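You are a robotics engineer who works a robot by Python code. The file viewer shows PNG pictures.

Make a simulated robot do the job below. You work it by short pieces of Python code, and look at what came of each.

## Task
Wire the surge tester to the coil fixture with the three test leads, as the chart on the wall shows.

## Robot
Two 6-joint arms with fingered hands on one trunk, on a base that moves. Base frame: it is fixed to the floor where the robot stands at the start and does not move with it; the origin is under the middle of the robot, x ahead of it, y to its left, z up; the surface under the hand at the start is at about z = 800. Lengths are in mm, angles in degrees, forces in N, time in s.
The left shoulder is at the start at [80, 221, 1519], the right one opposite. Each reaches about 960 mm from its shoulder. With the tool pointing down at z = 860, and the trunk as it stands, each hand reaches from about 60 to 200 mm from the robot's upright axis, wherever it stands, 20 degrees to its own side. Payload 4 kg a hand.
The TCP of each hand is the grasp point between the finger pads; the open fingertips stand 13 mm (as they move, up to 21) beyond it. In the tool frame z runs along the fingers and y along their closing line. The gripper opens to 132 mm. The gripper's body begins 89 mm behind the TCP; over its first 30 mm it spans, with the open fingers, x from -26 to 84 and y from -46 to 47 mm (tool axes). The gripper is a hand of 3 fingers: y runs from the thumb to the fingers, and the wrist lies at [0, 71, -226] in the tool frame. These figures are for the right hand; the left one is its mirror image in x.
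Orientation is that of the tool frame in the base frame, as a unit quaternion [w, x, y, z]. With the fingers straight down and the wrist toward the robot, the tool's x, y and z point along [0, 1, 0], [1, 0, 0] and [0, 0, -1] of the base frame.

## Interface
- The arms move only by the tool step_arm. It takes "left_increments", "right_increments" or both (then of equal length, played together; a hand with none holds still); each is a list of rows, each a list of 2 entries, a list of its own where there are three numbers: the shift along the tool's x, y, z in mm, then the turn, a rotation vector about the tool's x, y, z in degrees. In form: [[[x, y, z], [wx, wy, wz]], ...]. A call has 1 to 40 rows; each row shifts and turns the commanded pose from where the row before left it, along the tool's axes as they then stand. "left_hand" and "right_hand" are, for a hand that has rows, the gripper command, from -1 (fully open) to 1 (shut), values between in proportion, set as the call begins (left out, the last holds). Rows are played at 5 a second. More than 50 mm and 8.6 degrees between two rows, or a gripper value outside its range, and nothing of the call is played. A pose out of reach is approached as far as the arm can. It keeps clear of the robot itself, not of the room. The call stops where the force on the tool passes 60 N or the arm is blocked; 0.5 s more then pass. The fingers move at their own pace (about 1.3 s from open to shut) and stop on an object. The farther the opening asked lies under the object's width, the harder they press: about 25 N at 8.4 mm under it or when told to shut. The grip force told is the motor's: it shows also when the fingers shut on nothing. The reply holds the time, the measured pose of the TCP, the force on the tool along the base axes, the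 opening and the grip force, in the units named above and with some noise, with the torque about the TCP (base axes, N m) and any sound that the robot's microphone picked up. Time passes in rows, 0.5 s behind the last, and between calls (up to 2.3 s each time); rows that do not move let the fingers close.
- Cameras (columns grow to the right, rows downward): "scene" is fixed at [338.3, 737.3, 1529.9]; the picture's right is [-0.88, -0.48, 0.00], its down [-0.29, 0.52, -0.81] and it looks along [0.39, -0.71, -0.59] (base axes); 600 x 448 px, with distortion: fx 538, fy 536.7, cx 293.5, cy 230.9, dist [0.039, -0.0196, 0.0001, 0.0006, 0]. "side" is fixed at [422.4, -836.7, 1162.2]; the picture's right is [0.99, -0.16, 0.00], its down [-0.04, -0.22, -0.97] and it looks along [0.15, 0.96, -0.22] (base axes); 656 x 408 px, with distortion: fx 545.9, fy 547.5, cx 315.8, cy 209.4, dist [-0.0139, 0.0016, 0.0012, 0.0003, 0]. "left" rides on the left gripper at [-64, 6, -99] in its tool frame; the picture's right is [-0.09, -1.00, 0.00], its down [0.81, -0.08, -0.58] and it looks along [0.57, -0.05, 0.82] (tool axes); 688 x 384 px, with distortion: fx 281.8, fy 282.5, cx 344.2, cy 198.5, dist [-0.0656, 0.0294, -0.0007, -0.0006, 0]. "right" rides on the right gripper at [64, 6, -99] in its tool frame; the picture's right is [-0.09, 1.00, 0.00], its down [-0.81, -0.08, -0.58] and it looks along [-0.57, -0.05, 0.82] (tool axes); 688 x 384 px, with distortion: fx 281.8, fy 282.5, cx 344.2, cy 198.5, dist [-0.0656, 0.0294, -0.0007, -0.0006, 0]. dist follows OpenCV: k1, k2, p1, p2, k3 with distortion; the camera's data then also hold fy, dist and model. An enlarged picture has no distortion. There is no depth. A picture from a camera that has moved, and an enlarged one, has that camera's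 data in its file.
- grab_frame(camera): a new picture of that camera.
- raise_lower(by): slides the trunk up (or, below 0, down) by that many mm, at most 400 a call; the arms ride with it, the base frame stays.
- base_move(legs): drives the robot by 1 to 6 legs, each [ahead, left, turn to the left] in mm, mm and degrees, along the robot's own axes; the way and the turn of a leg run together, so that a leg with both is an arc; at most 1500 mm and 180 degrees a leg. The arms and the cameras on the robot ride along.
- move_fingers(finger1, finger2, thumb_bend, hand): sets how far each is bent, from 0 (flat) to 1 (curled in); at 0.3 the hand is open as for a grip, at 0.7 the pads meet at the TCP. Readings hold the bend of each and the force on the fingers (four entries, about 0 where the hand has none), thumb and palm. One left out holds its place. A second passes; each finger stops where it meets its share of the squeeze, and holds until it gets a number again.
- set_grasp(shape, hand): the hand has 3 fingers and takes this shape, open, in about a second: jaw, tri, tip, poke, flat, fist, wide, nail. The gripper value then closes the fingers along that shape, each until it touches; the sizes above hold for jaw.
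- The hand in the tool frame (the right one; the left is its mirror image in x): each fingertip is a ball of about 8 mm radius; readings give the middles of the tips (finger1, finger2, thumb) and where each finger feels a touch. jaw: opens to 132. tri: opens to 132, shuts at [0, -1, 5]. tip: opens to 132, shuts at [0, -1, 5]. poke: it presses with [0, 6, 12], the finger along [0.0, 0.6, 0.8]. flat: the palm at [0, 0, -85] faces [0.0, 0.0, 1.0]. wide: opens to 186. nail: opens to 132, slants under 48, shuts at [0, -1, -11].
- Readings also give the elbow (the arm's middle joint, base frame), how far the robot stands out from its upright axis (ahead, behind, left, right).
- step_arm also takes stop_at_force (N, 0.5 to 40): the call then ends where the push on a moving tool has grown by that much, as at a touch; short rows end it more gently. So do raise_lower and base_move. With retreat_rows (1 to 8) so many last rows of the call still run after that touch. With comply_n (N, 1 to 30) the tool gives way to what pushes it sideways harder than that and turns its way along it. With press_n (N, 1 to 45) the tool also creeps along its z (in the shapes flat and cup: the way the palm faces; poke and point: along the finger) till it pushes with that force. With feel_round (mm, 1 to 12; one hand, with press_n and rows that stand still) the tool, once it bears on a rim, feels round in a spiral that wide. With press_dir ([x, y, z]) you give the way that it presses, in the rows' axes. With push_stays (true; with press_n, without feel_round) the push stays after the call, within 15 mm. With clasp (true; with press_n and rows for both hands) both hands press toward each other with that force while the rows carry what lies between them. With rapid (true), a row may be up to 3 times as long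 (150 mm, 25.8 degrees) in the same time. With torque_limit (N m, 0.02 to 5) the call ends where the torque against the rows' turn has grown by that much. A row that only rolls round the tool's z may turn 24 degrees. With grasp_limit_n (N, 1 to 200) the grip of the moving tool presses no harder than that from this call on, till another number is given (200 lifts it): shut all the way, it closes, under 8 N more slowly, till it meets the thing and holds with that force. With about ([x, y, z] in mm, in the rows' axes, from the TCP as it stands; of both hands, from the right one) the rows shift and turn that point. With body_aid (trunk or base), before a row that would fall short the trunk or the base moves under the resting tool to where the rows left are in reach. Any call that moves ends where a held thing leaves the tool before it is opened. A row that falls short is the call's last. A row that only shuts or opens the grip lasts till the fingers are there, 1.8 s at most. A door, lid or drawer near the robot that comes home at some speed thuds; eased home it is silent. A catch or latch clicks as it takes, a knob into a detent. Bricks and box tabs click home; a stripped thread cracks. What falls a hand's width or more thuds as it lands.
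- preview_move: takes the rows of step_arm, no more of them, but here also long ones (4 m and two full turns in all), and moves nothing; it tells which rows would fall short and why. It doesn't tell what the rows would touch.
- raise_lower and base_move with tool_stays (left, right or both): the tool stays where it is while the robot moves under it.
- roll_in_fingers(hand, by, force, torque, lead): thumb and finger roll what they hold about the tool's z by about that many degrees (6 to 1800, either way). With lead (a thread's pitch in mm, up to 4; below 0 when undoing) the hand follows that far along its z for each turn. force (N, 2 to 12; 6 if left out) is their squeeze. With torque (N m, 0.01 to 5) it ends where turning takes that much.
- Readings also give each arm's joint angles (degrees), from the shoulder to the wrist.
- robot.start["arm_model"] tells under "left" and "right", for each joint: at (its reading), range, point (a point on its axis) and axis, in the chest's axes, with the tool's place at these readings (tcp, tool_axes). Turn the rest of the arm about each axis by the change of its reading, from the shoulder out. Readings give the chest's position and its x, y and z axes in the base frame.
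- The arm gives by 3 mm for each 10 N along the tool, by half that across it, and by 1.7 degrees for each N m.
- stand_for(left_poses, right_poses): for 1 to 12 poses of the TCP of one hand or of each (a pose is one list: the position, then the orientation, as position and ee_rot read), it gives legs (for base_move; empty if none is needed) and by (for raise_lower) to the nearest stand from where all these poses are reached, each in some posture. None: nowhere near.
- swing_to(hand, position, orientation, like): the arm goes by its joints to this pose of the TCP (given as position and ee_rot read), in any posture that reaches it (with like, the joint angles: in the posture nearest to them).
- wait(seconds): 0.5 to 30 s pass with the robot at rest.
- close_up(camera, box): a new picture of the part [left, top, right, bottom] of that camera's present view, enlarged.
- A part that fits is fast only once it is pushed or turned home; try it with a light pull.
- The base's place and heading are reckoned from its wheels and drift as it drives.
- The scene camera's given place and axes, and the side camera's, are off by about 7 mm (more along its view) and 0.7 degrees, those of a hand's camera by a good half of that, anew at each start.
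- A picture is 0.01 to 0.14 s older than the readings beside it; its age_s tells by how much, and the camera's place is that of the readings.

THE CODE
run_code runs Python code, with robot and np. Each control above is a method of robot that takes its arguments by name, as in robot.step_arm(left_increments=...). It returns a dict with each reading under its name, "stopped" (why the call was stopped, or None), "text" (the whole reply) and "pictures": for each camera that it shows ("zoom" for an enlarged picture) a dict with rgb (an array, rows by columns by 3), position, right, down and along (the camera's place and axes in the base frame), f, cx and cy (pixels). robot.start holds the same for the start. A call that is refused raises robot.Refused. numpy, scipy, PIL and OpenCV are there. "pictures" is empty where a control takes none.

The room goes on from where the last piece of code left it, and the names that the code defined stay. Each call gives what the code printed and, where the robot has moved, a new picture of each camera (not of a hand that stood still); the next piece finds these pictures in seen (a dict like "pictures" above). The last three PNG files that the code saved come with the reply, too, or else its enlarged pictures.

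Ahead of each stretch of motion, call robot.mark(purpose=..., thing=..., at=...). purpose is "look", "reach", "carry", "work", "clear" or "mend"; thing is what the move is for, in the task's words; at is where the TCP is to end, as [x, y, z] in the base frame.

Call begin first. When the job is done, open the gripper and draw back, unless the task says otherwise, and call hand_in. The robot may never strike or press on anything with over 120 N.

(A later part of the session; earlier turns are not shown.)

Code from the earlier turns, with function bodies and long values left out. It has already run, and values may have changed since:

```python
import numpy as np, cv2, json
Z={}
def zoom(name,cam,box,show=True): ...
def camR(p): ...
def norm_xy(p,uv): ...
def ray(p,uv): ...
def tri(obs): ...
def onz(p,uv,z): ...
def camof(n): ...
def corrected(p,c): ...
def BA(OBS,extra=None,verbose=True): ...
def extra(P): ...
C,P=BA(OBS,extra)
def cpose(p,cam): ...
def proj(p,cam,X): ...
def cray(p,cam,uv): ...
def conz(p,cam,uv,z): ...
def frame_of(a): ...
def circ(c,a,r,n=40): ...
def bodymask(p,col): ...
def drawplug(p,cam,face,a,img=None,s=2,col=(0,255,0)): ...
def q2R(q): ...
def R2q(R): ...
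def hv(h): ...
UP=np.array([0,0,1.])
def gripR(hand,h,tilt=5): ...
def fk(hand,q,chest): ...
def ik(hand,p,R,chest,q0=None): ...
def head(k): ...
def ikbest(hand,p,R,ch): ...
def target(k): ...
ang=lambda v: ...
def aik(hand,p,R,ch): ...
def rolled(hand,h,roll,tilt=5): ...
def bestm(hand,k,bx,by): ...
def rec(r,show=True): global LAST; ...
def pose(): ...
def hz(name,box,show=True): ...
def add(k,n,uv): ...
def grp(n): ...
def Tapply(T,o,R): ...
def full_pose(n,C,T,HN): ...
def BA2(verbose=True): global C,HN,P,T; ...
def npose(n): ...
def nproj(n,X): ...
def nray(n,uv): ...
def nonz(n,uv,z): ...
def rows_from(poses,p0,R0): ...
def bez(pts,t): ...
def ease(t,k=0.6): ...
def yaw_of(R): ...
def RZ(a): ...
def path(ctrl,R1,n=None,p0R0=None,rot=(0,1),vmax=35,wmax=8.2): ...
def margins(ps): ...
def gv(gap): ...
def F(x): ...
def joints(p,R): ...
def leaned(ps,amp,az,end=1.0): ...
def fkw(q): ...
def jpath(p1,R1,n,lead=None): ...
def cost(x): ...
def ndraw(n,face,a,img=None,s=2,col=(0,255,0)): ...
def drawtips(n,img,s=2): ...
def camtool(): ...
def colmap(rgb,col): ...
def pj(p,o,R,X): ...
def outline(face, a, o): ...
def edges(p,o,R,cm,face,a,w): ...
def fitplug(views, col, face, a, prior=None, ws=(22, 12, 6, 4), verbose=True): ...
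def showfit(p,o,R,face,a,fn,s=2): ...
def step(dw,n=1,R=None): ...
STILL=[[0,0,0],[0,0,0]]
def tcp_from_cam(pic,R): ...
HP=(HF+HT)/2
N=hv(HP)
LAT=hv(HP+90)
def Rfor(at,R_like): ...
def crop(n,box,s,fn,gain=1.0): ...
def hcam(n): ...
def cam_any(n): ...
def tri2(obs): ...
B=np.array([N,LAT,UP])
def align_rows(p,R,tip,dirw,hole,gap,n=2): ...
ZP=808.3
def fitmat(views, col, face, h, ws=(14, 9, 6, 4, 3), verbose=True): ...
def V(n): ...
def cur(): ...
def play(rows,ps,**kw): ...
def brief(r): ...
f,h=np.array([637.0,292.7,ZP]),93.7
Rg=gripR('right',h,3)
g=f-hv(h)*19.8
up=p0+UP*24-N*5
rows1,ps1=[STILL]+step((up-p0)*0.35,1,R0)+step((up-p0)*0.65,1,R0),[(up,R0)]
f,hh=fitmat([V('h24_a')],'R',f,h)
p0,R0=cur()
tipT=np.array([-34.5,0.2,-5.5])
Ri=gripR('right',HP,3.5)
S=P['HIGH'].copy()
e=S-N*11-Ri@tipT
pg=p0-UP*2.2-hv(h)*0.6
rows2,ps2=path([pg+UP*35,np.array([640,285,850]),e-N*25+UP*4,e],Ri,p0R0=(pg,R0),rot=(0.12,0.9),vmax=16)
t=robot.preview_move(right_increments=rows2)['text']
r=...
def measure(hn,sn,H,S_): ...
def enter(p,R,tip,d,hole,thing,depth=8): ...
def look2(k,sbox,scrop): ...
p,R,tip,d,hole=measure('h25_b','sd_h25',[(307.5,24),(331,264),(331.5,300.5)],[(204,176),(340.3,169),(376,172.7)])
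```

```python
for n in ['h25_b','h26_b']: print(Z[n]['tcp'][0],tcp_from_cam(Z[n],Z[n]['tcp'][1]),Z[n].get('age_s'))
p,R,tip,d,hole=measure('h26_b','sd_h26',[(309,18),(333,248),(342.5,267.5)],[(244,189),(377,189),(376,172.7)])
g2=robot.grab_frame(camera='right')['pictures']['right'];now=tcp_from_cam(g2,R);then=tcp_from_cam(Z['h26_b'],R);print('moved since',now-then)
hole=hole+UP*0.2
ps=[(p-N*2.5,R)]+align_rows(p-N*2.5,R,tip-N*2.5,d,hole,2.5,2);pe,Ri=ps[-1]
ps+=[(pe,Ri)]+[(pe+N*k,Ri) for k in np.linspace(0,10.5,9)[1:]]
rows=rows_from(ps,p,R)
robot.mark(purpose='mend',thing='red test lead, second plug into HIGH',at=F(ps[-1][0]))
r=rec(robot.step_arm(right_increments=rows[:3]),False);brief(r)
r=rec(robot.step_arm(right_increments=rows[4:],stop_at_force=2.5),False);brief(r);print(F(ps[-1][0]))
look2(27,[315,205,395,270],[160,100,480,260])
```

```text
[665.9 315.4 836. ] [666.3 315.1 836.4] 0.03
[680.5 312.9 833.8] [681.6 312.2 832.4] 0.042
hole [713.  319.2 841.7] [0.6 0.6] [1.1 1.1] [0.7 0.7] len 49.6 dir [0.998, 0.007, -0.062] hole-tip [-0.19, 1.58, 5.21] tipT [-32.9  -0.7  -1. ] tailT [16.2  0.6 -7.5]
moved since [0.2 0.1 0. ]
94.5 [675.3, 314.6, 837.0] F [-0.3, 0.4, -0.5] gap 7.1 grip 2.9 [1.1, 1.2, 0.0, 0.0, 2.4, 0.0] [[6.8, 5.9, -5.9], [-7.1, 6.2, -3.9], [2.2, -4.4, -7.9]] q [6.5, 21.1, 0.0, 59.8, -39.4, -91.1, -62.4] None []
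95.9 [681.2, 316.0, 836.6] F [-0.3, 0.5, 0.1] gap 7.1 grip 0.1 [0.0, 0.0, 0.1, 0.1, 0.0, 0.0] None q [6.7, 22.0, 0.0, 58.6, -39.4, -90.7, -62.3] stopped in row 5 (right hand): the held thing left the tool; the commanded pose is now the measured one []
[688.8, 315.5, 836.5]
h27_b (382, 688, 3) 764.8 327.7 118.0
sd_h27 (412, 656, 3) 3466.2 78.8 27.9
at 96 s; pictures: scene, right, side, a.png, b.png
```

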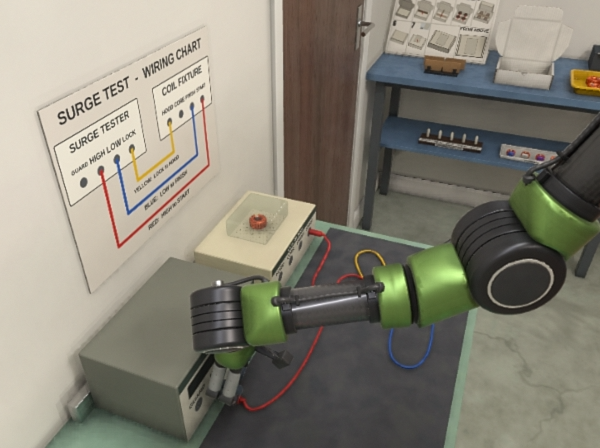

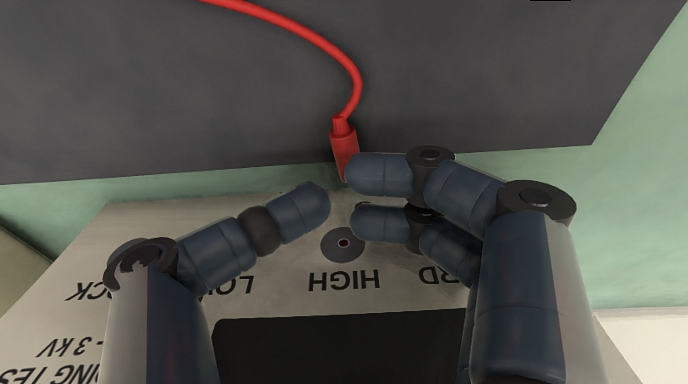

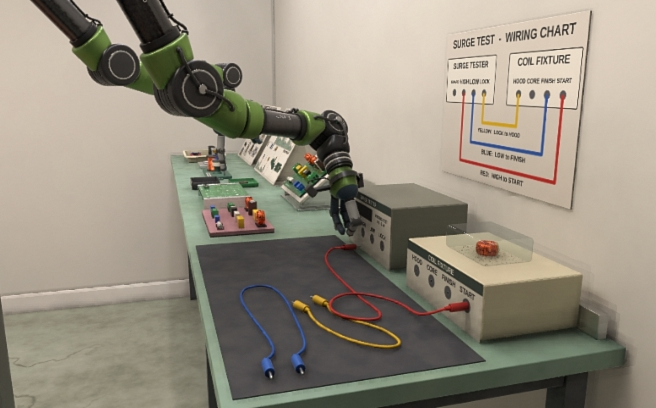

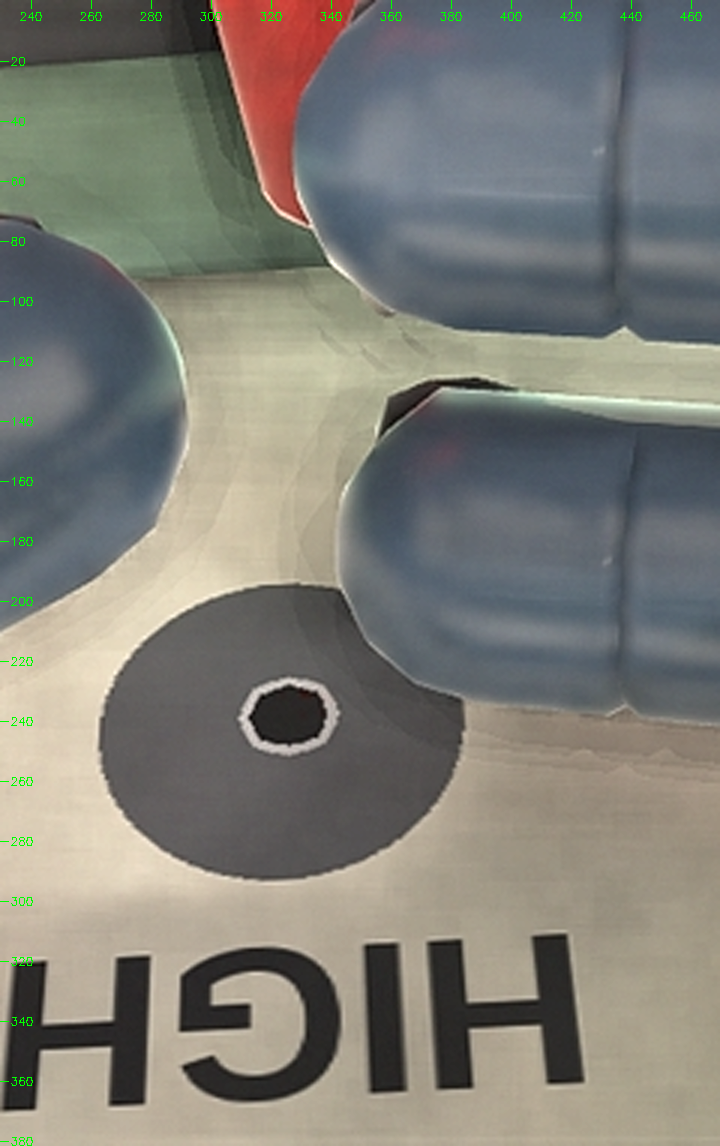

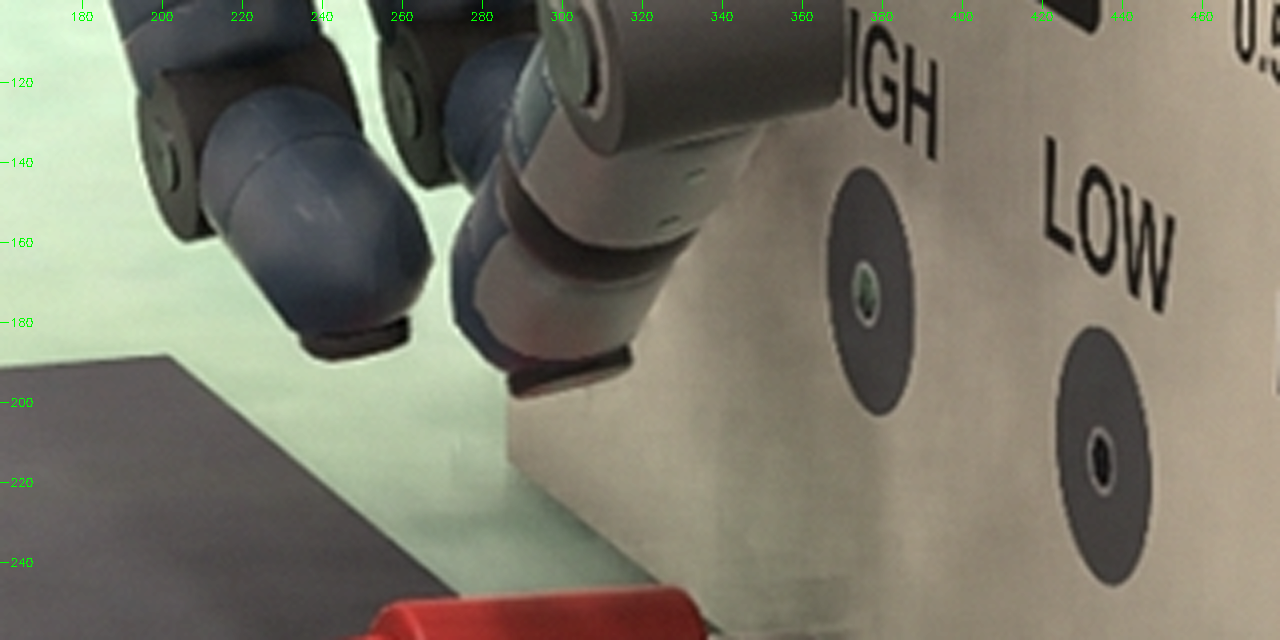

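```python
hz('h28_a',[290,90,410,200],False)
zoom('sd_h28','side',[315,220,385,275],False)
p,R=cur();print(p)
o,Rc=cam_any('h28_a');
f0=np.array([696,322,ZP])
f,h=fitmat([V('h28_a'),V('sd_h28')],'R',f0,14,ws=(25,18,12,8,5,3))
showfit(*V('h28_a'),f,hv(h),'a.png');showfit(*V('sd_h28'),f,hv(h),'b.png');print((P['HIGH']-f)@N)
```

```text
h28_a (382, 688, 3) 969.8 323.4 376.8
sd_h28 (412, 656, 3) 4097.3 71.0 -79.5
[681.1 316.  837.3]
mat fit [696.99, 322.87, 15.2] [49, 70] 0.93
15.323042204854335
at 96 s; pictures: a.png, b.png
```

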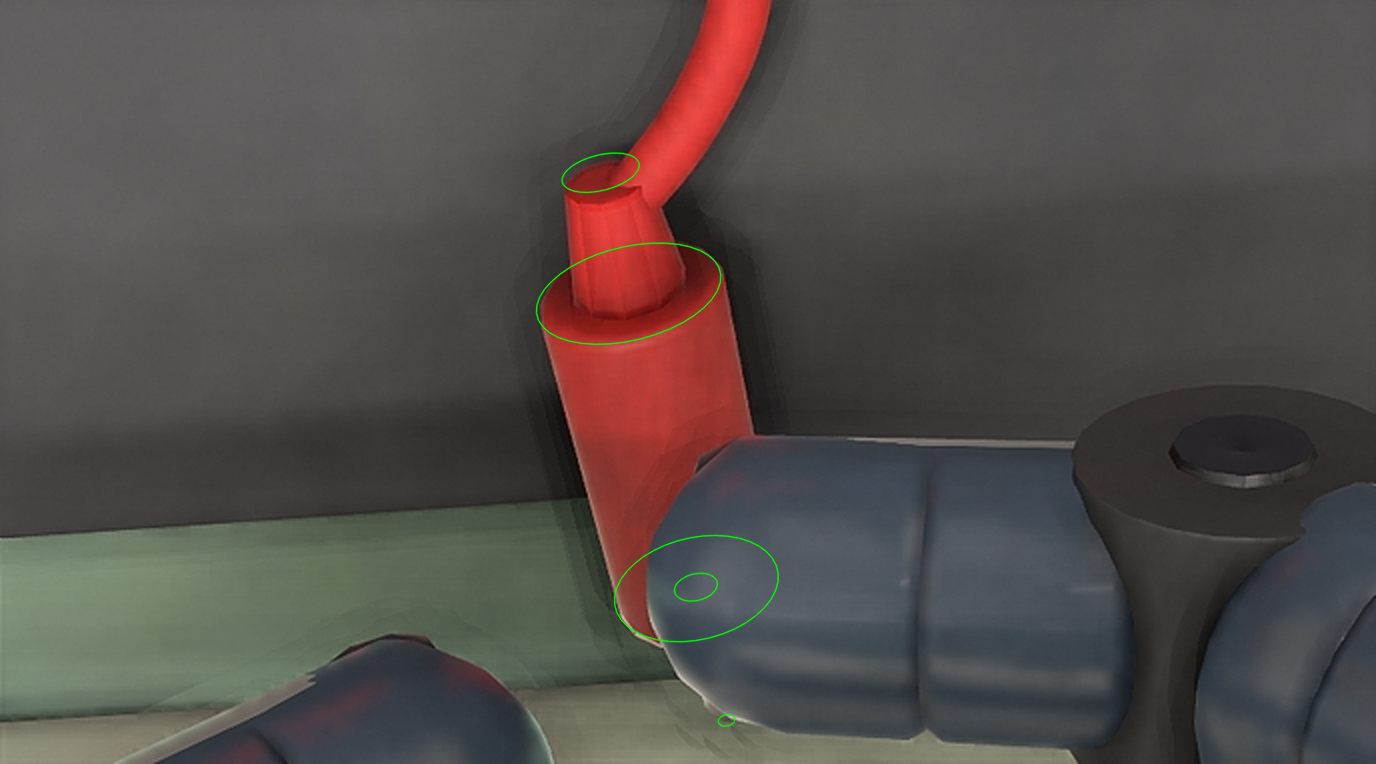

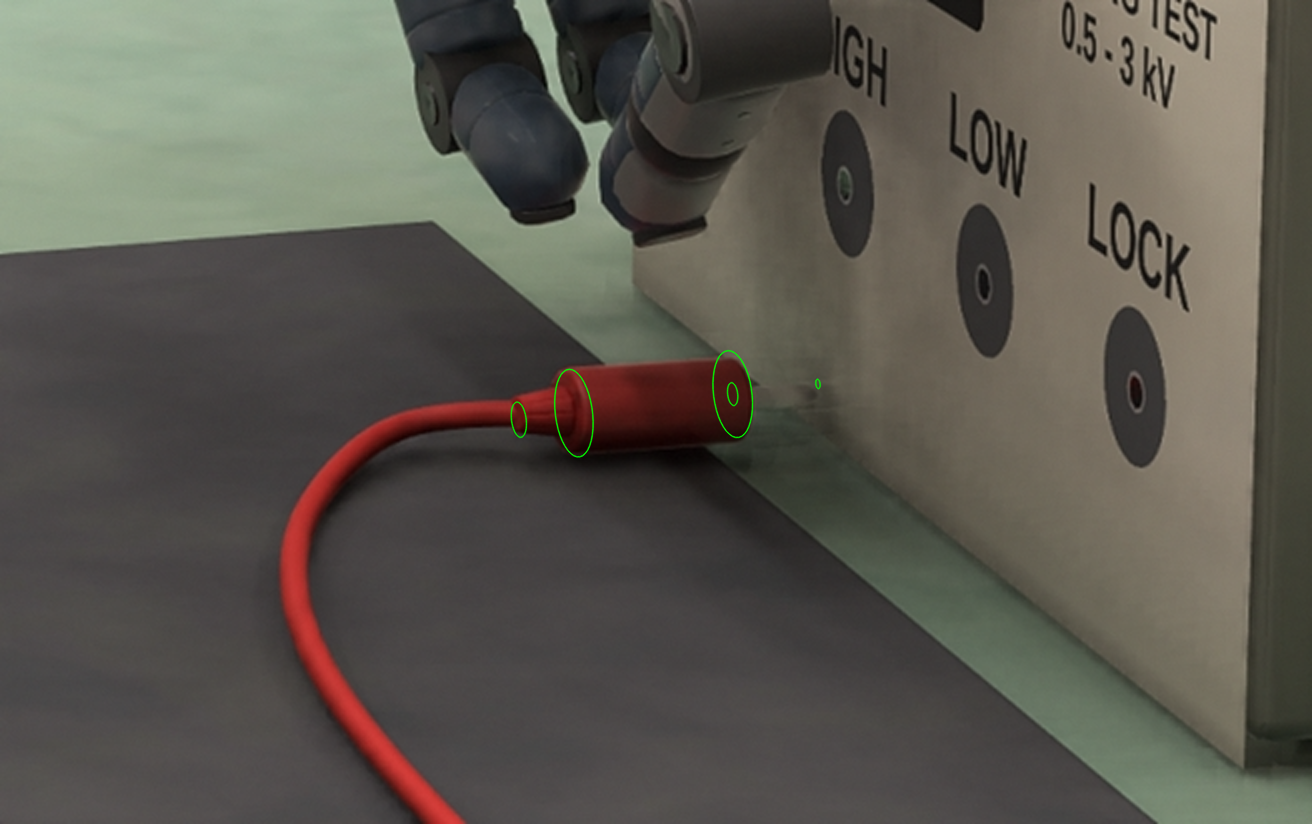

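```python
Rg=gripR('right',h,3);g=f-hv(h)*19.8;g[2]=803
p0,R0=cur()
rows,ps=path([np.array([g[0]-2,g[1],832]),g+UP*15,g],Rg,p0R0=(p0,R0),n=7)
robot.mark(purpose='mend',thing='red test lead, second plug',at=F(g))
r=rec(robot.step_arm(right_increments=rows+[STILL],right_hand=gv(22),grasp_limit_n=20,stop_at_force=6),False);brief(r);print(F(g))
hz('h29_a',[270,120,430,270],False)
f,hh=fitmat([V('h29_a')],'R',f,h)
showfit(*V('h29_a'),f,hv(hh),'a.png');
p0,R0=cur();print(F(p0),'face ahead',(f-p0)@hv(h),'left',(f-p0)@hv(h+90))
```

```text
98.3 [677.5, 317.8, 803.0] F [0.8, 0.0, -0.7] gap 22.8 grip 0.1 [0.0, 0.0, 0.1, 0.1, 0.1, 0.1] None q [7.0, 26.4, 0.0, 45.8, -39.3, -83.7, -64.8] None []
[677.9, 317.7, 803.0]
h29_a (382, 688, 3) 712.5 328.8 199.8
mat fit [697.03, 322.84, 15.96] [66] 0.61
[677.2, 317.4, 802.7] face ahead 20.519576309359433 left 0.06500771089675811
at 99 s; pictures: scene, right, side, a.png
```

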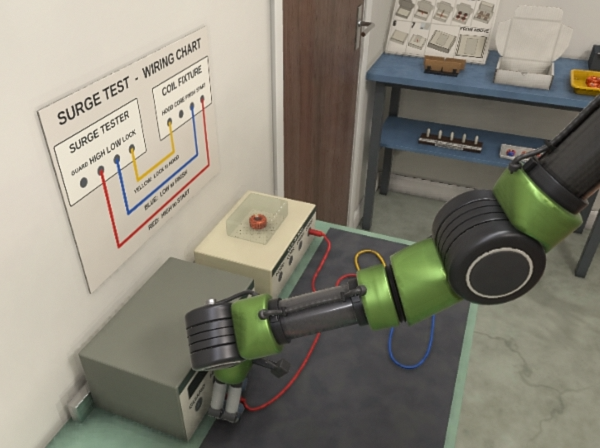

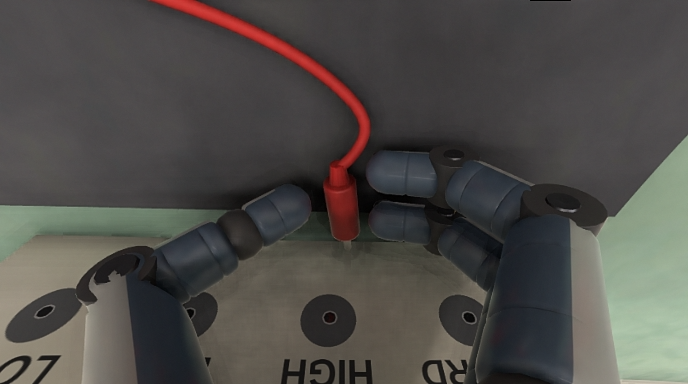

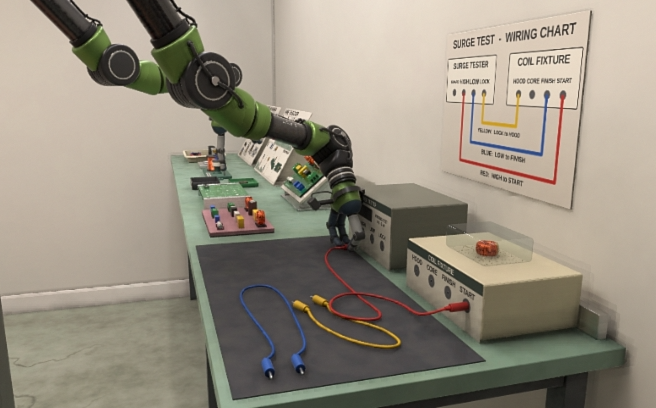

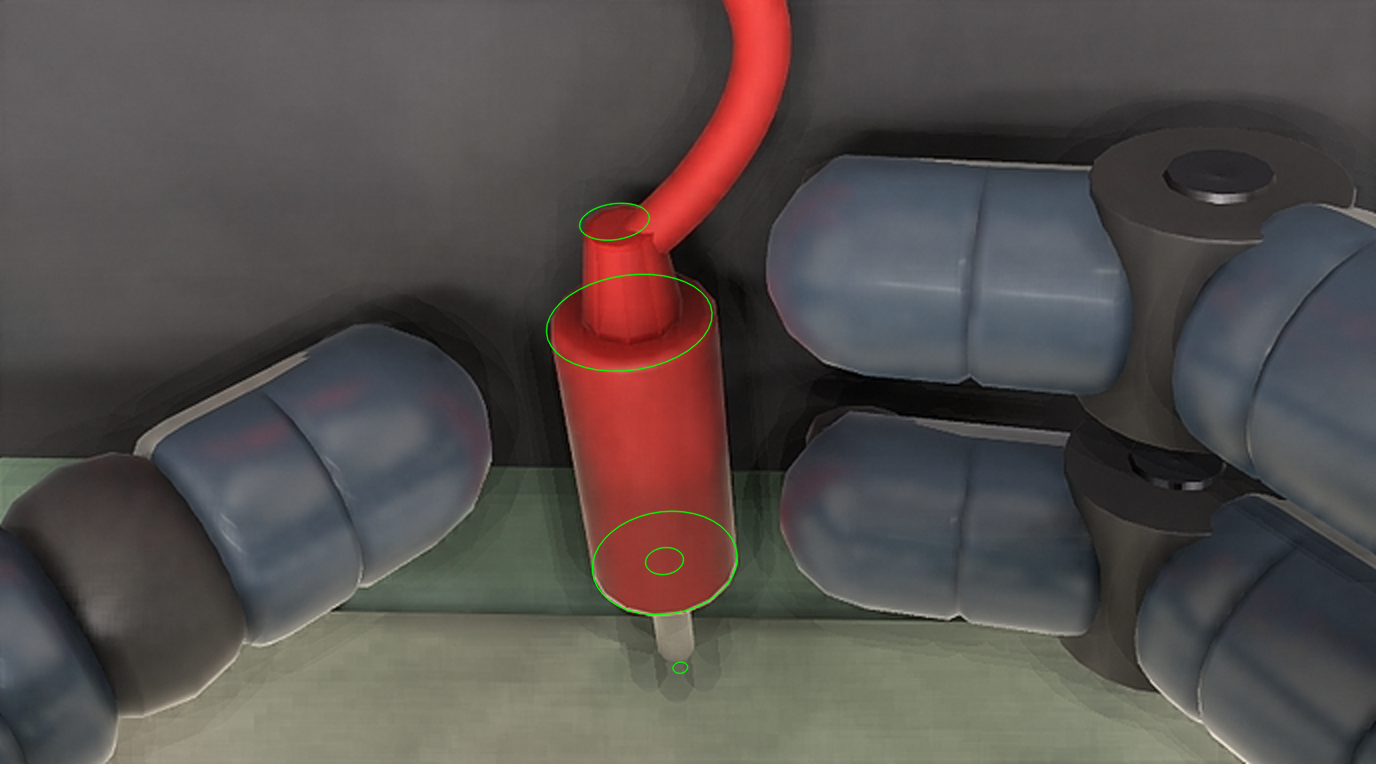

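```python
def grasp(h,R0,fwd=0,left=0,down=2.0):
    r=rec(robot.step_arm(right_increments=step(-UP*down+hv(h)*fwd+hv(h+90)*left,1,R0)+[STILL]*3,right_hand=gv(16.5),grasp_limit_n=7.9,press_n=3),False);brief(r)
    r=rec(robot.step_arm(right_increments=[STILL]*4,right_hand=gv(6),grasp_limit_n=7.9,press_n=3),False);brief(r);print(r['right_fingertips'])
    return r
r=grasp(h,R0,fwd=0.6)
p0,R0=cur();print(F(p0))
Ri=gripR('right',HP,5)
S=np.array([712.9,319.7,841.6]);e=S-N*8-Ri@np.array([-34.5,0,-5.5])
rows,ps=path([p0-N*7+UP*8,e-N*3-UP*8,e],Ri,p0R0=(p0,R0),n=7)
if 7<r['right_finger_gap']<12.5:
    robot.mark(purpose='carry',thing='red test lead, second plug to HIGH',at=F(e))
    r=rec(robot.step_arm(right_increments=rows+[STILL]*2),False);brief(r);print(F(e))
look2(30,[315,205,395,270],[160,100,480,260])
```

```text
100.0 [678.6, 317.0, 800.3] F [0.8, -1.4, 4.1] gap 17.6 grip 0.0 [0.2, 0.0, 0.0, 0.0, 4.6, 0.0] [None, None, [5.5, -15.5, -2.3]] q [7.0, 27.1, 0.0, 44.1, -39.5, -83.0, -64.1] None []
101.4 [678.9, 318.5, 799.6] F [0.3, 0.9, 3.0] gap 8.3 grip 8.2 [1.4, 3.2, 0.0, 0.1, 7.1, 0.1] [[7.1, 6.6, -8.6], [-11.5, 6.2, -9.9], [1.1, -6.1, -8.6]] q [7.0, 27.0, 0.0, 44.2, -39.4, -82.9, -64.2] None []
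[[12.8, 11.9, -10.3], [-12.7, 12.0, -10.7], [0.1, -12.6, -12.6]]
[679.1, 318.2, 799.8]
104.3 [669.1, 312.9, 831.6] F [-0.1, 0.1, -0.6] gap 8.2 grip 7.4 [1.4, 2.8, 0.0, 0.0, 5.4, 0.0] [[7.2, 6.4, -9.8], [-11.2, 5.9, -9.6], [-0.4, -6.7, -11.0]] q [6.9, 22.5, 0.0, 57.1, -38.1, -92.4, -63.0] None []
[671.5, 313.6, 833.1]
h30_b (382, 688, 3) 764.8 327.7 118.0
sd_h30 (412, 656, 3) 3466.2 78.8 27.9
at 106 s; pictures: scene, right, side, a.png, b.png
```

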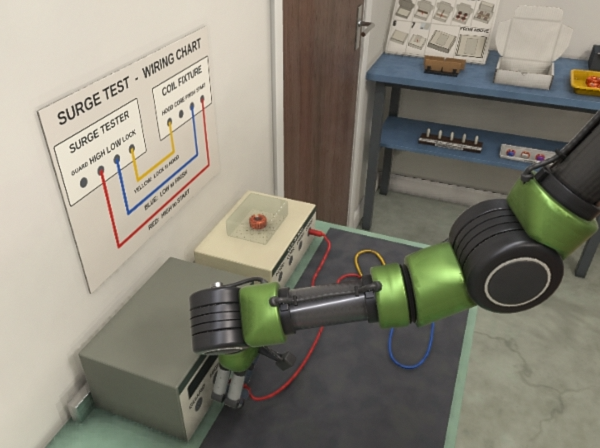

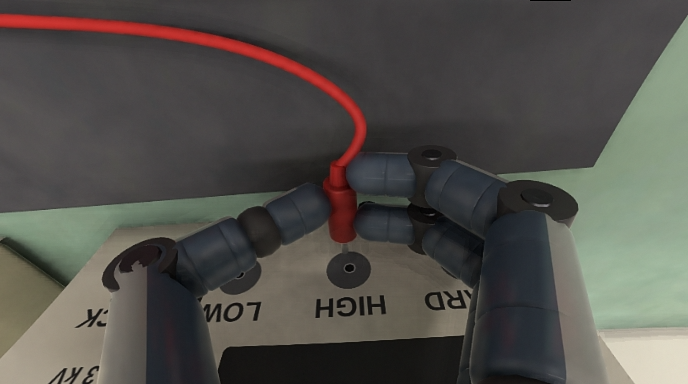

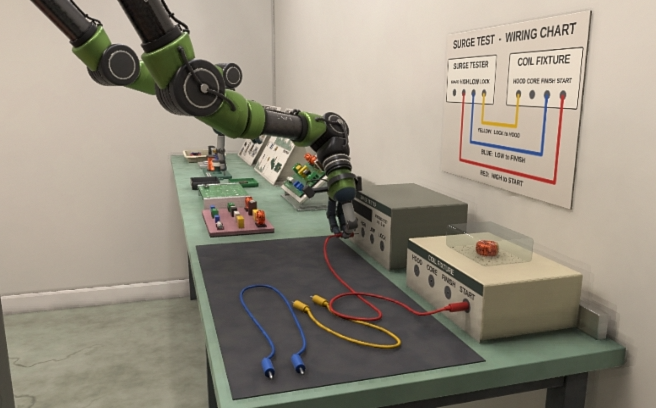

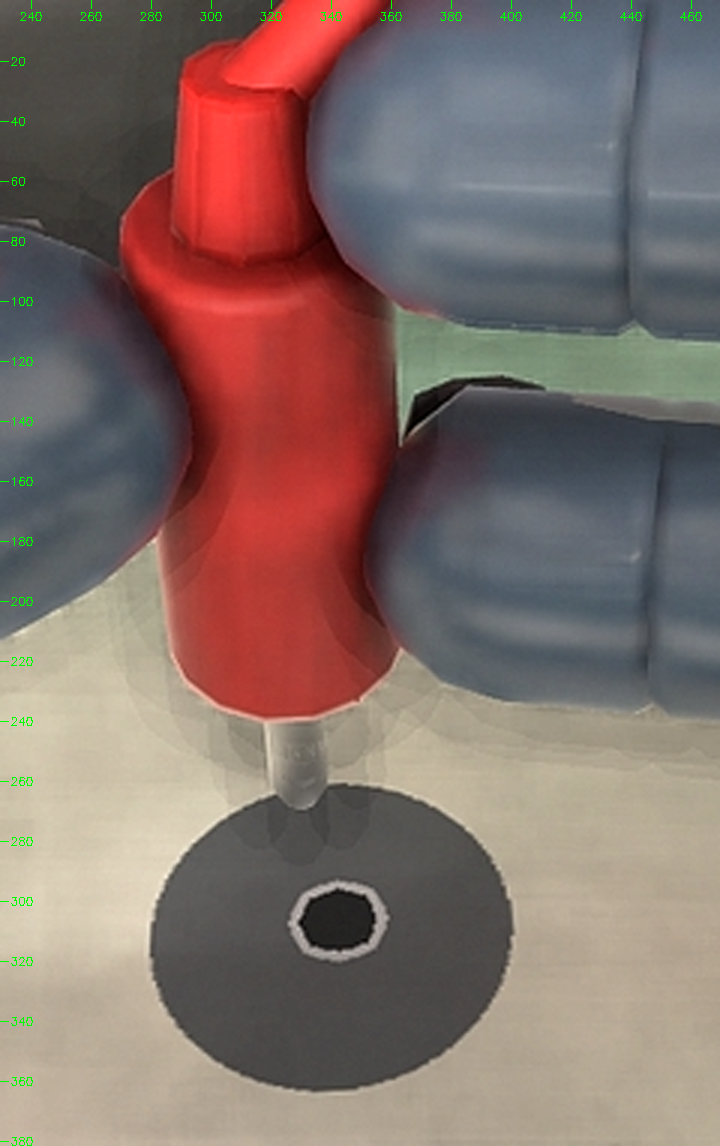

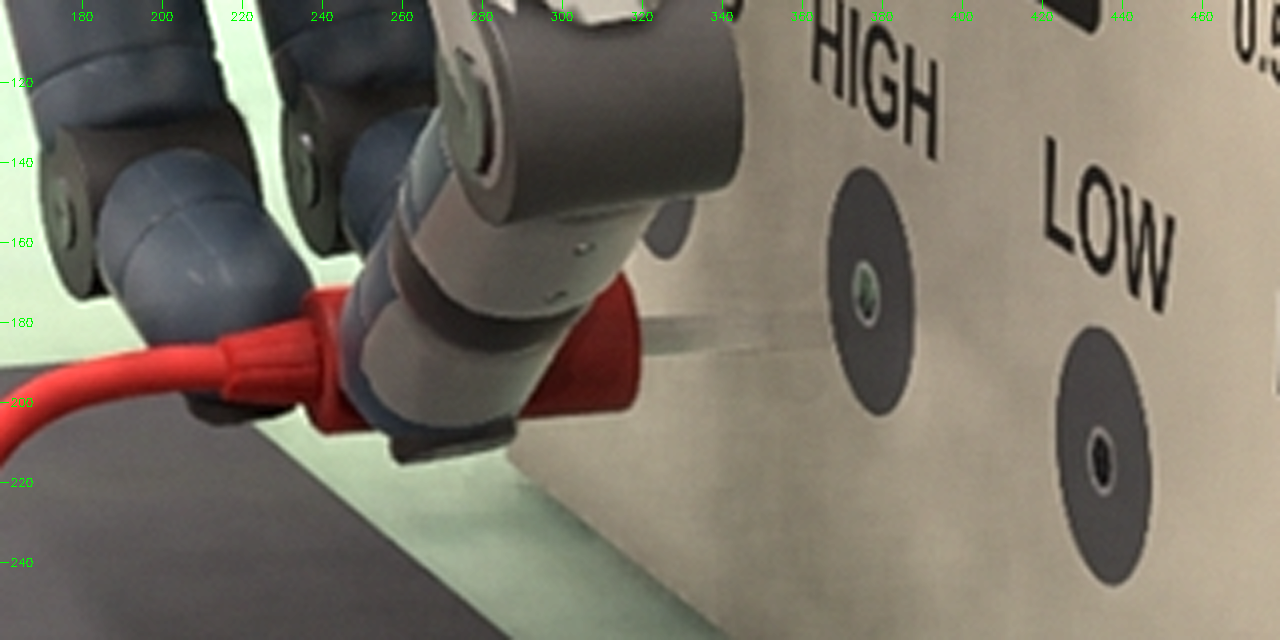

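```python
p,R,tip,d,hole=measure('h30_b','sd_h30',[(307,24),(330,266),(342,306.5)],[(215.5,191.5),(351.5,181.3),(376,172.7)])
g2=robot.grab_frame(camera='right')['pictures']['right'];print('moved since',tcp_from_cam(g2,R)-tcp_from_cam(Z['h30_b'],R))
ps=align_rows(p,R,tip,d,hole+UP*0.3,2.5,2);Ri=ps[-1][1]
robot.mark(purpose='carry',thing='red test lead, second plug to HIGH',at=F(ps[-1][0]))
r=rec(robot.step_arm(right_increments=rows_from(ps,p,R)+[STILL]),False);brief(r);print(F(ps[-1][0]))
look2(31,[315,205,395,270],[160,100,480,260])
```

```text
hole [712.7 319.1 841.4] [0.1 0.1] [0.5 0.5] [0.3 0.3] len 49.7 dir [1.0, -0.027, 0.016] hole-tip [9.46, 1.32, 1.99] tipT [-34.2  -1.3  -5. ] tailT [15.3  0.2 -8.4]
moved since [-0.1  0.   0. ]
110.9 [677.5, 314.5, 836.2] F [0.7, 0.2, 0.1] gap 8.1 grip 6.8 [1.5, 2.5, 0.1, 0.0, 5.2, 0.0] [[7.5, 7.1, -9.4], [-10.7, 5.6, -9.1], [0.1, -5.0, -10.9]] q [7.1, 24.0, 0.0, 55.4, -38.5, -91.8, -64.7] None []
[676.7, 314.2, 834.3]
h31_b (382, 688, 3) 764.8 327.7 118.0
sd_h31 (412, 656, 3) 3466.2 78.8 27.9
at 113 s; pictures: scene, right, side, a.png, b.png
```

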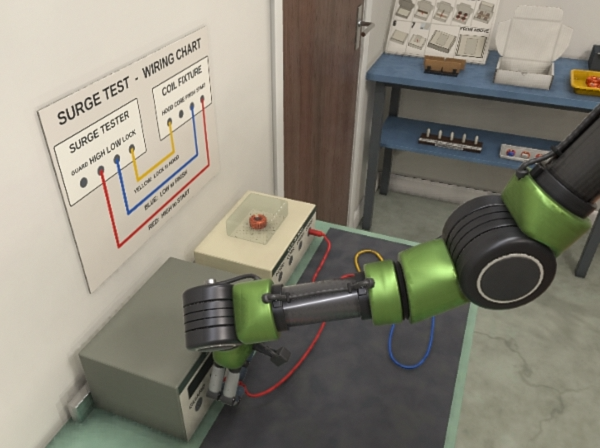

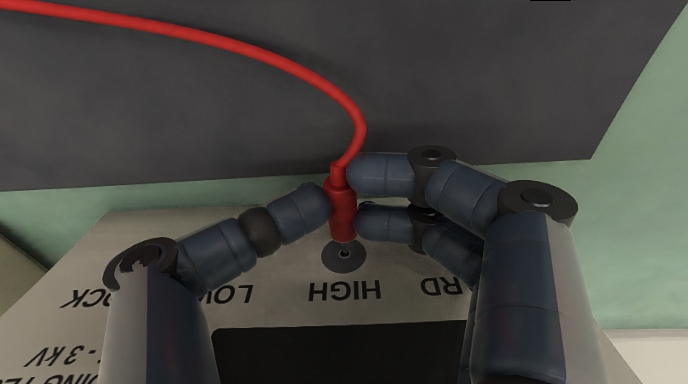

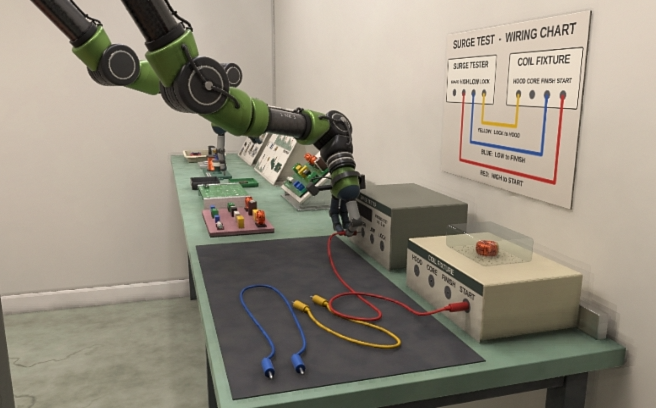

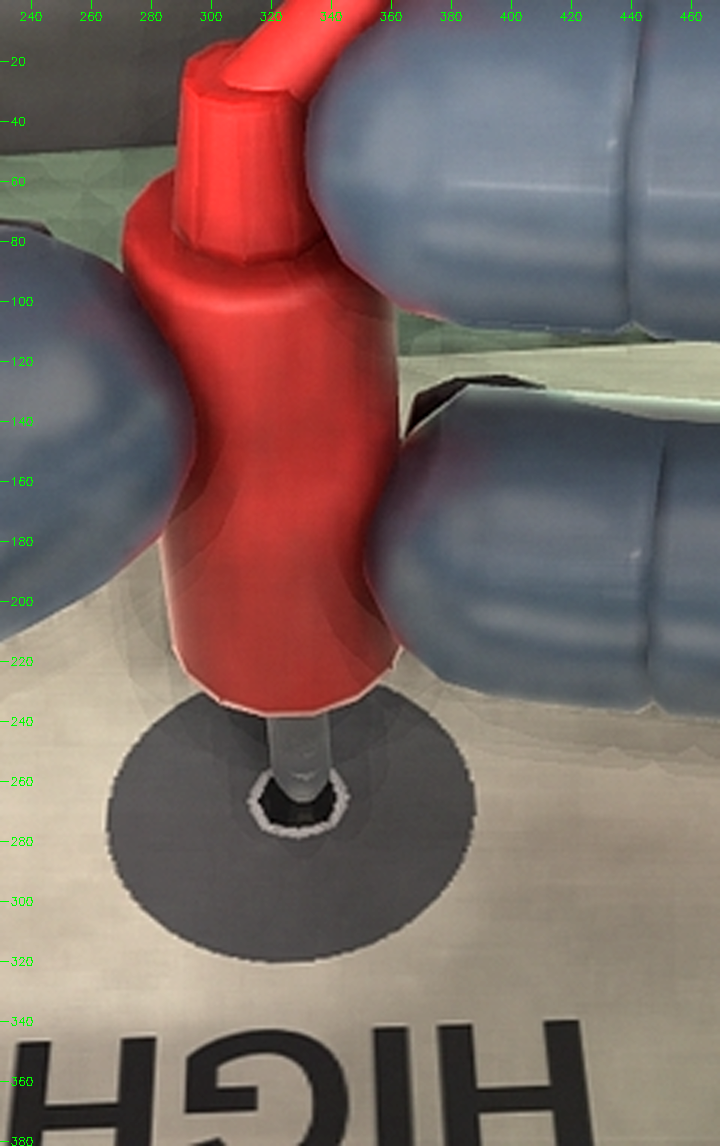

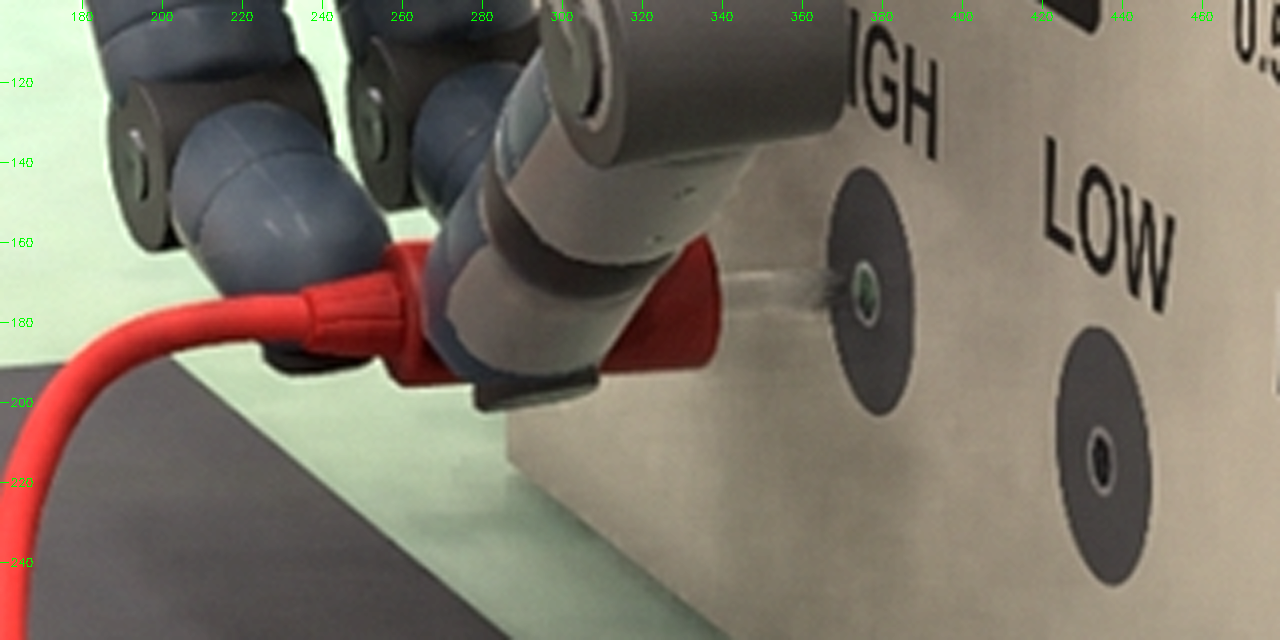

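```python
robot.mark(purpose='work',thing='red test lead, second plug into HIGH',at=F(pose()[0]+N*9))
r=rec(robot.step_arm(right_increments=step(N*1.5-UP*0.3-LAT*0.2,1,Ri)+step(N*8,5,Ri),stop_at_force=2.5),False);brief(r)
look2(32,[315,205,395,270],[160,100,480,260])
```

```text
115.7 [683.9, 316.0, 834.4] F [-0.3, -0.3, 0.7] gap 7.5 grip 6.0 [1.1, 2.0, 0.0, 0.0, 4.9, 0.0] [[6.6, 7.2, -9.6], [-11.2, 5.7, -9.2], [-0.1, -5.9, -9.3]] q [7.3, 25.2, 0.0, 53.3, -38.5, -90.9, -64.3] stopped in row 6 (right hand): the force on the tool changed by as much as was asked; the commanded pose now lies on the row's line, as far along as the tool got []
h32_b (382, 688, 3) 764.8 327.7 118.0
sd_h32 (412, 656, 3) 3466.2 78.8 27.9
at 116 s; pictures: scene, right, side, a.png, b.png
```

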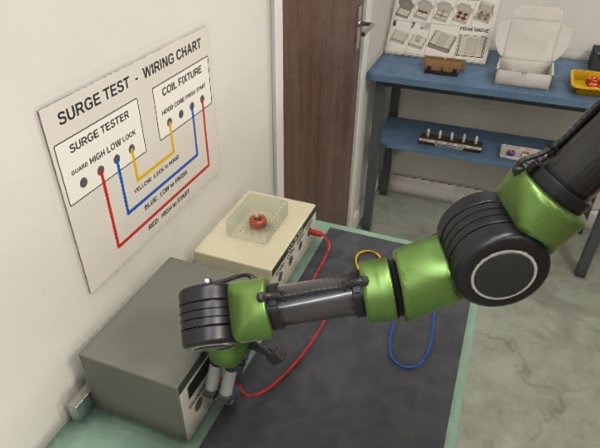

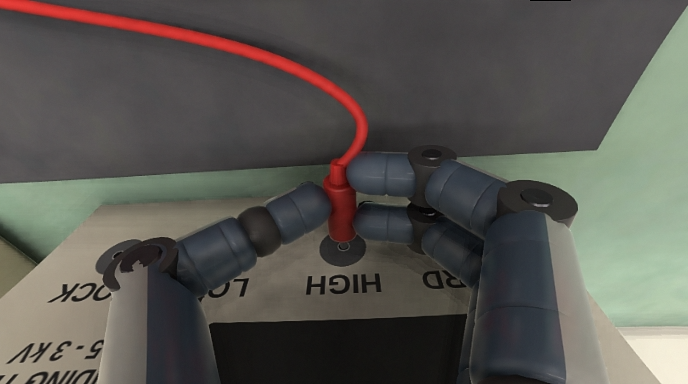

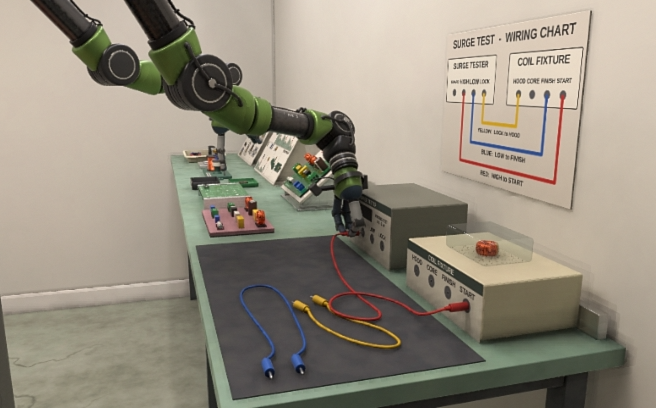

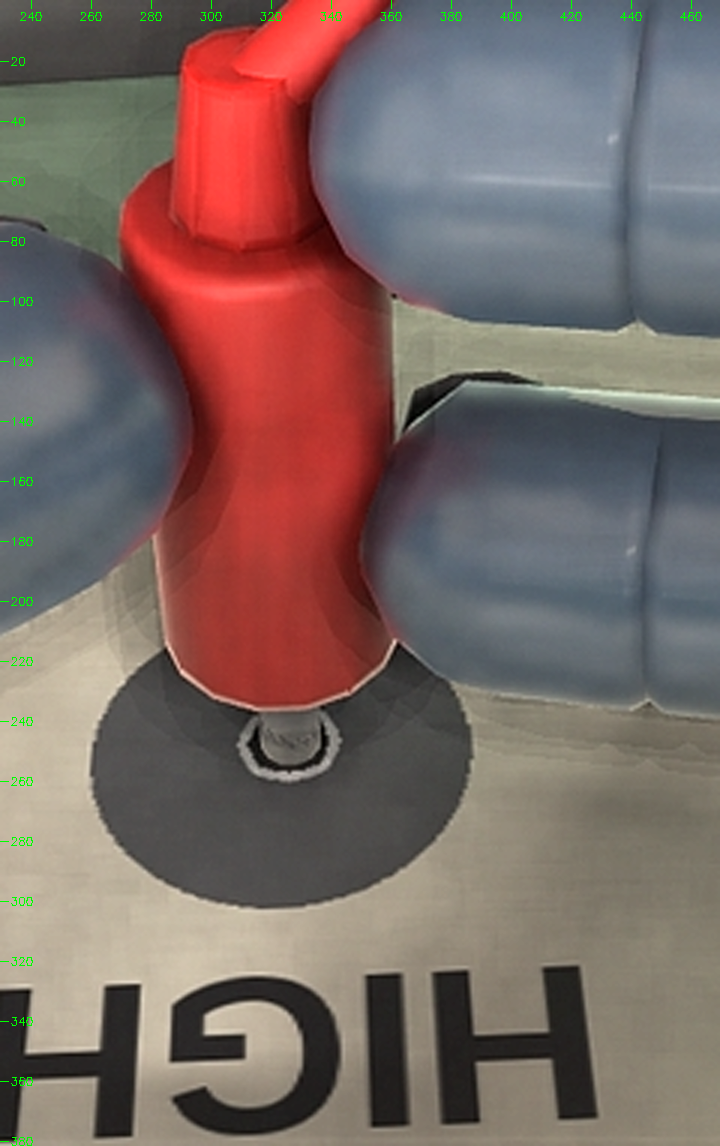

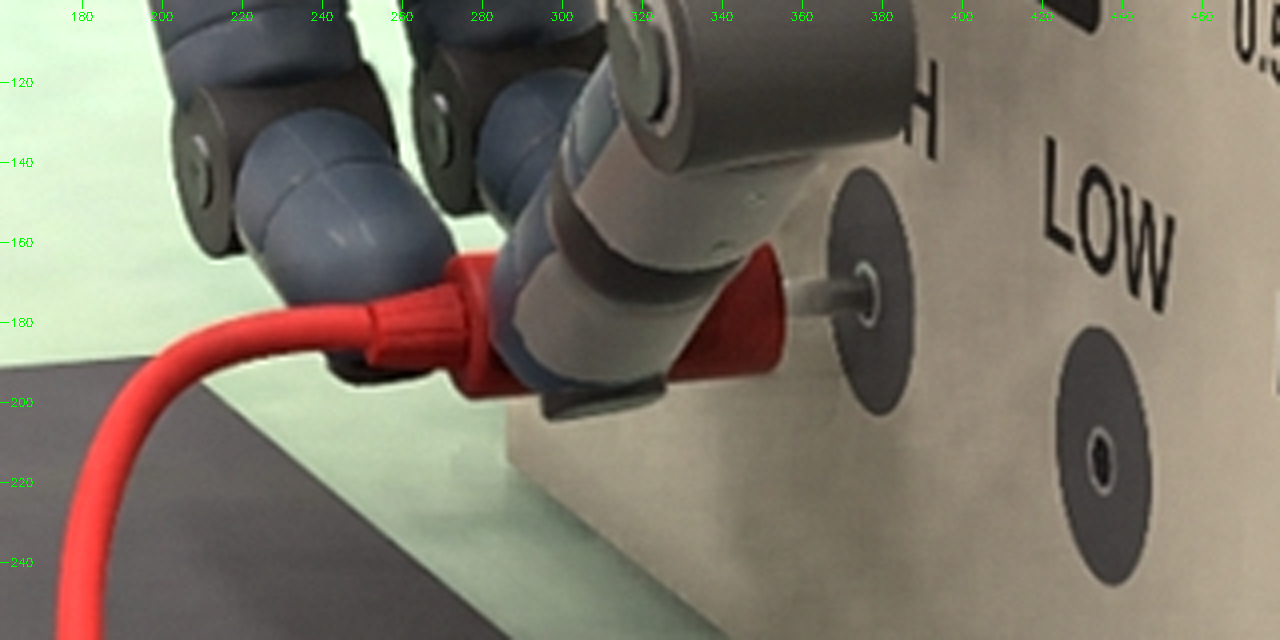

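```python
r=rec(robot.step_arm(right_increments=step(N*1.5+UP*0.7,1,Ri)+step(N*4.5,3,Ri),stop_at_force=4.5),False);brief(r)
look2(33,[315,205,395,270],[160,100,480,260])
```

```text
117.1 [686.1, 317.2, 833.9] F [-3.5, -0.9, 0.6] gap 7.2 grip 3.9 [1.6, 1.9, 0.1, 0.0, 4.8, 0.1] [[7.2, 6.7, -9.4], [-11.2, 5.2, -9.5], [0.1, -6.1, -9.9]] q [7.4, 25.9, 0.0, 52.1, -38.5, -90.6, -64.2] None []
h33_b (382, 688, 3) 764.8 327.7 118.0
sd_h33 (412, 656, 3) 3466.2 78.8 27.9
at 117 s; pictures: scene, side, a.png, b.png
```

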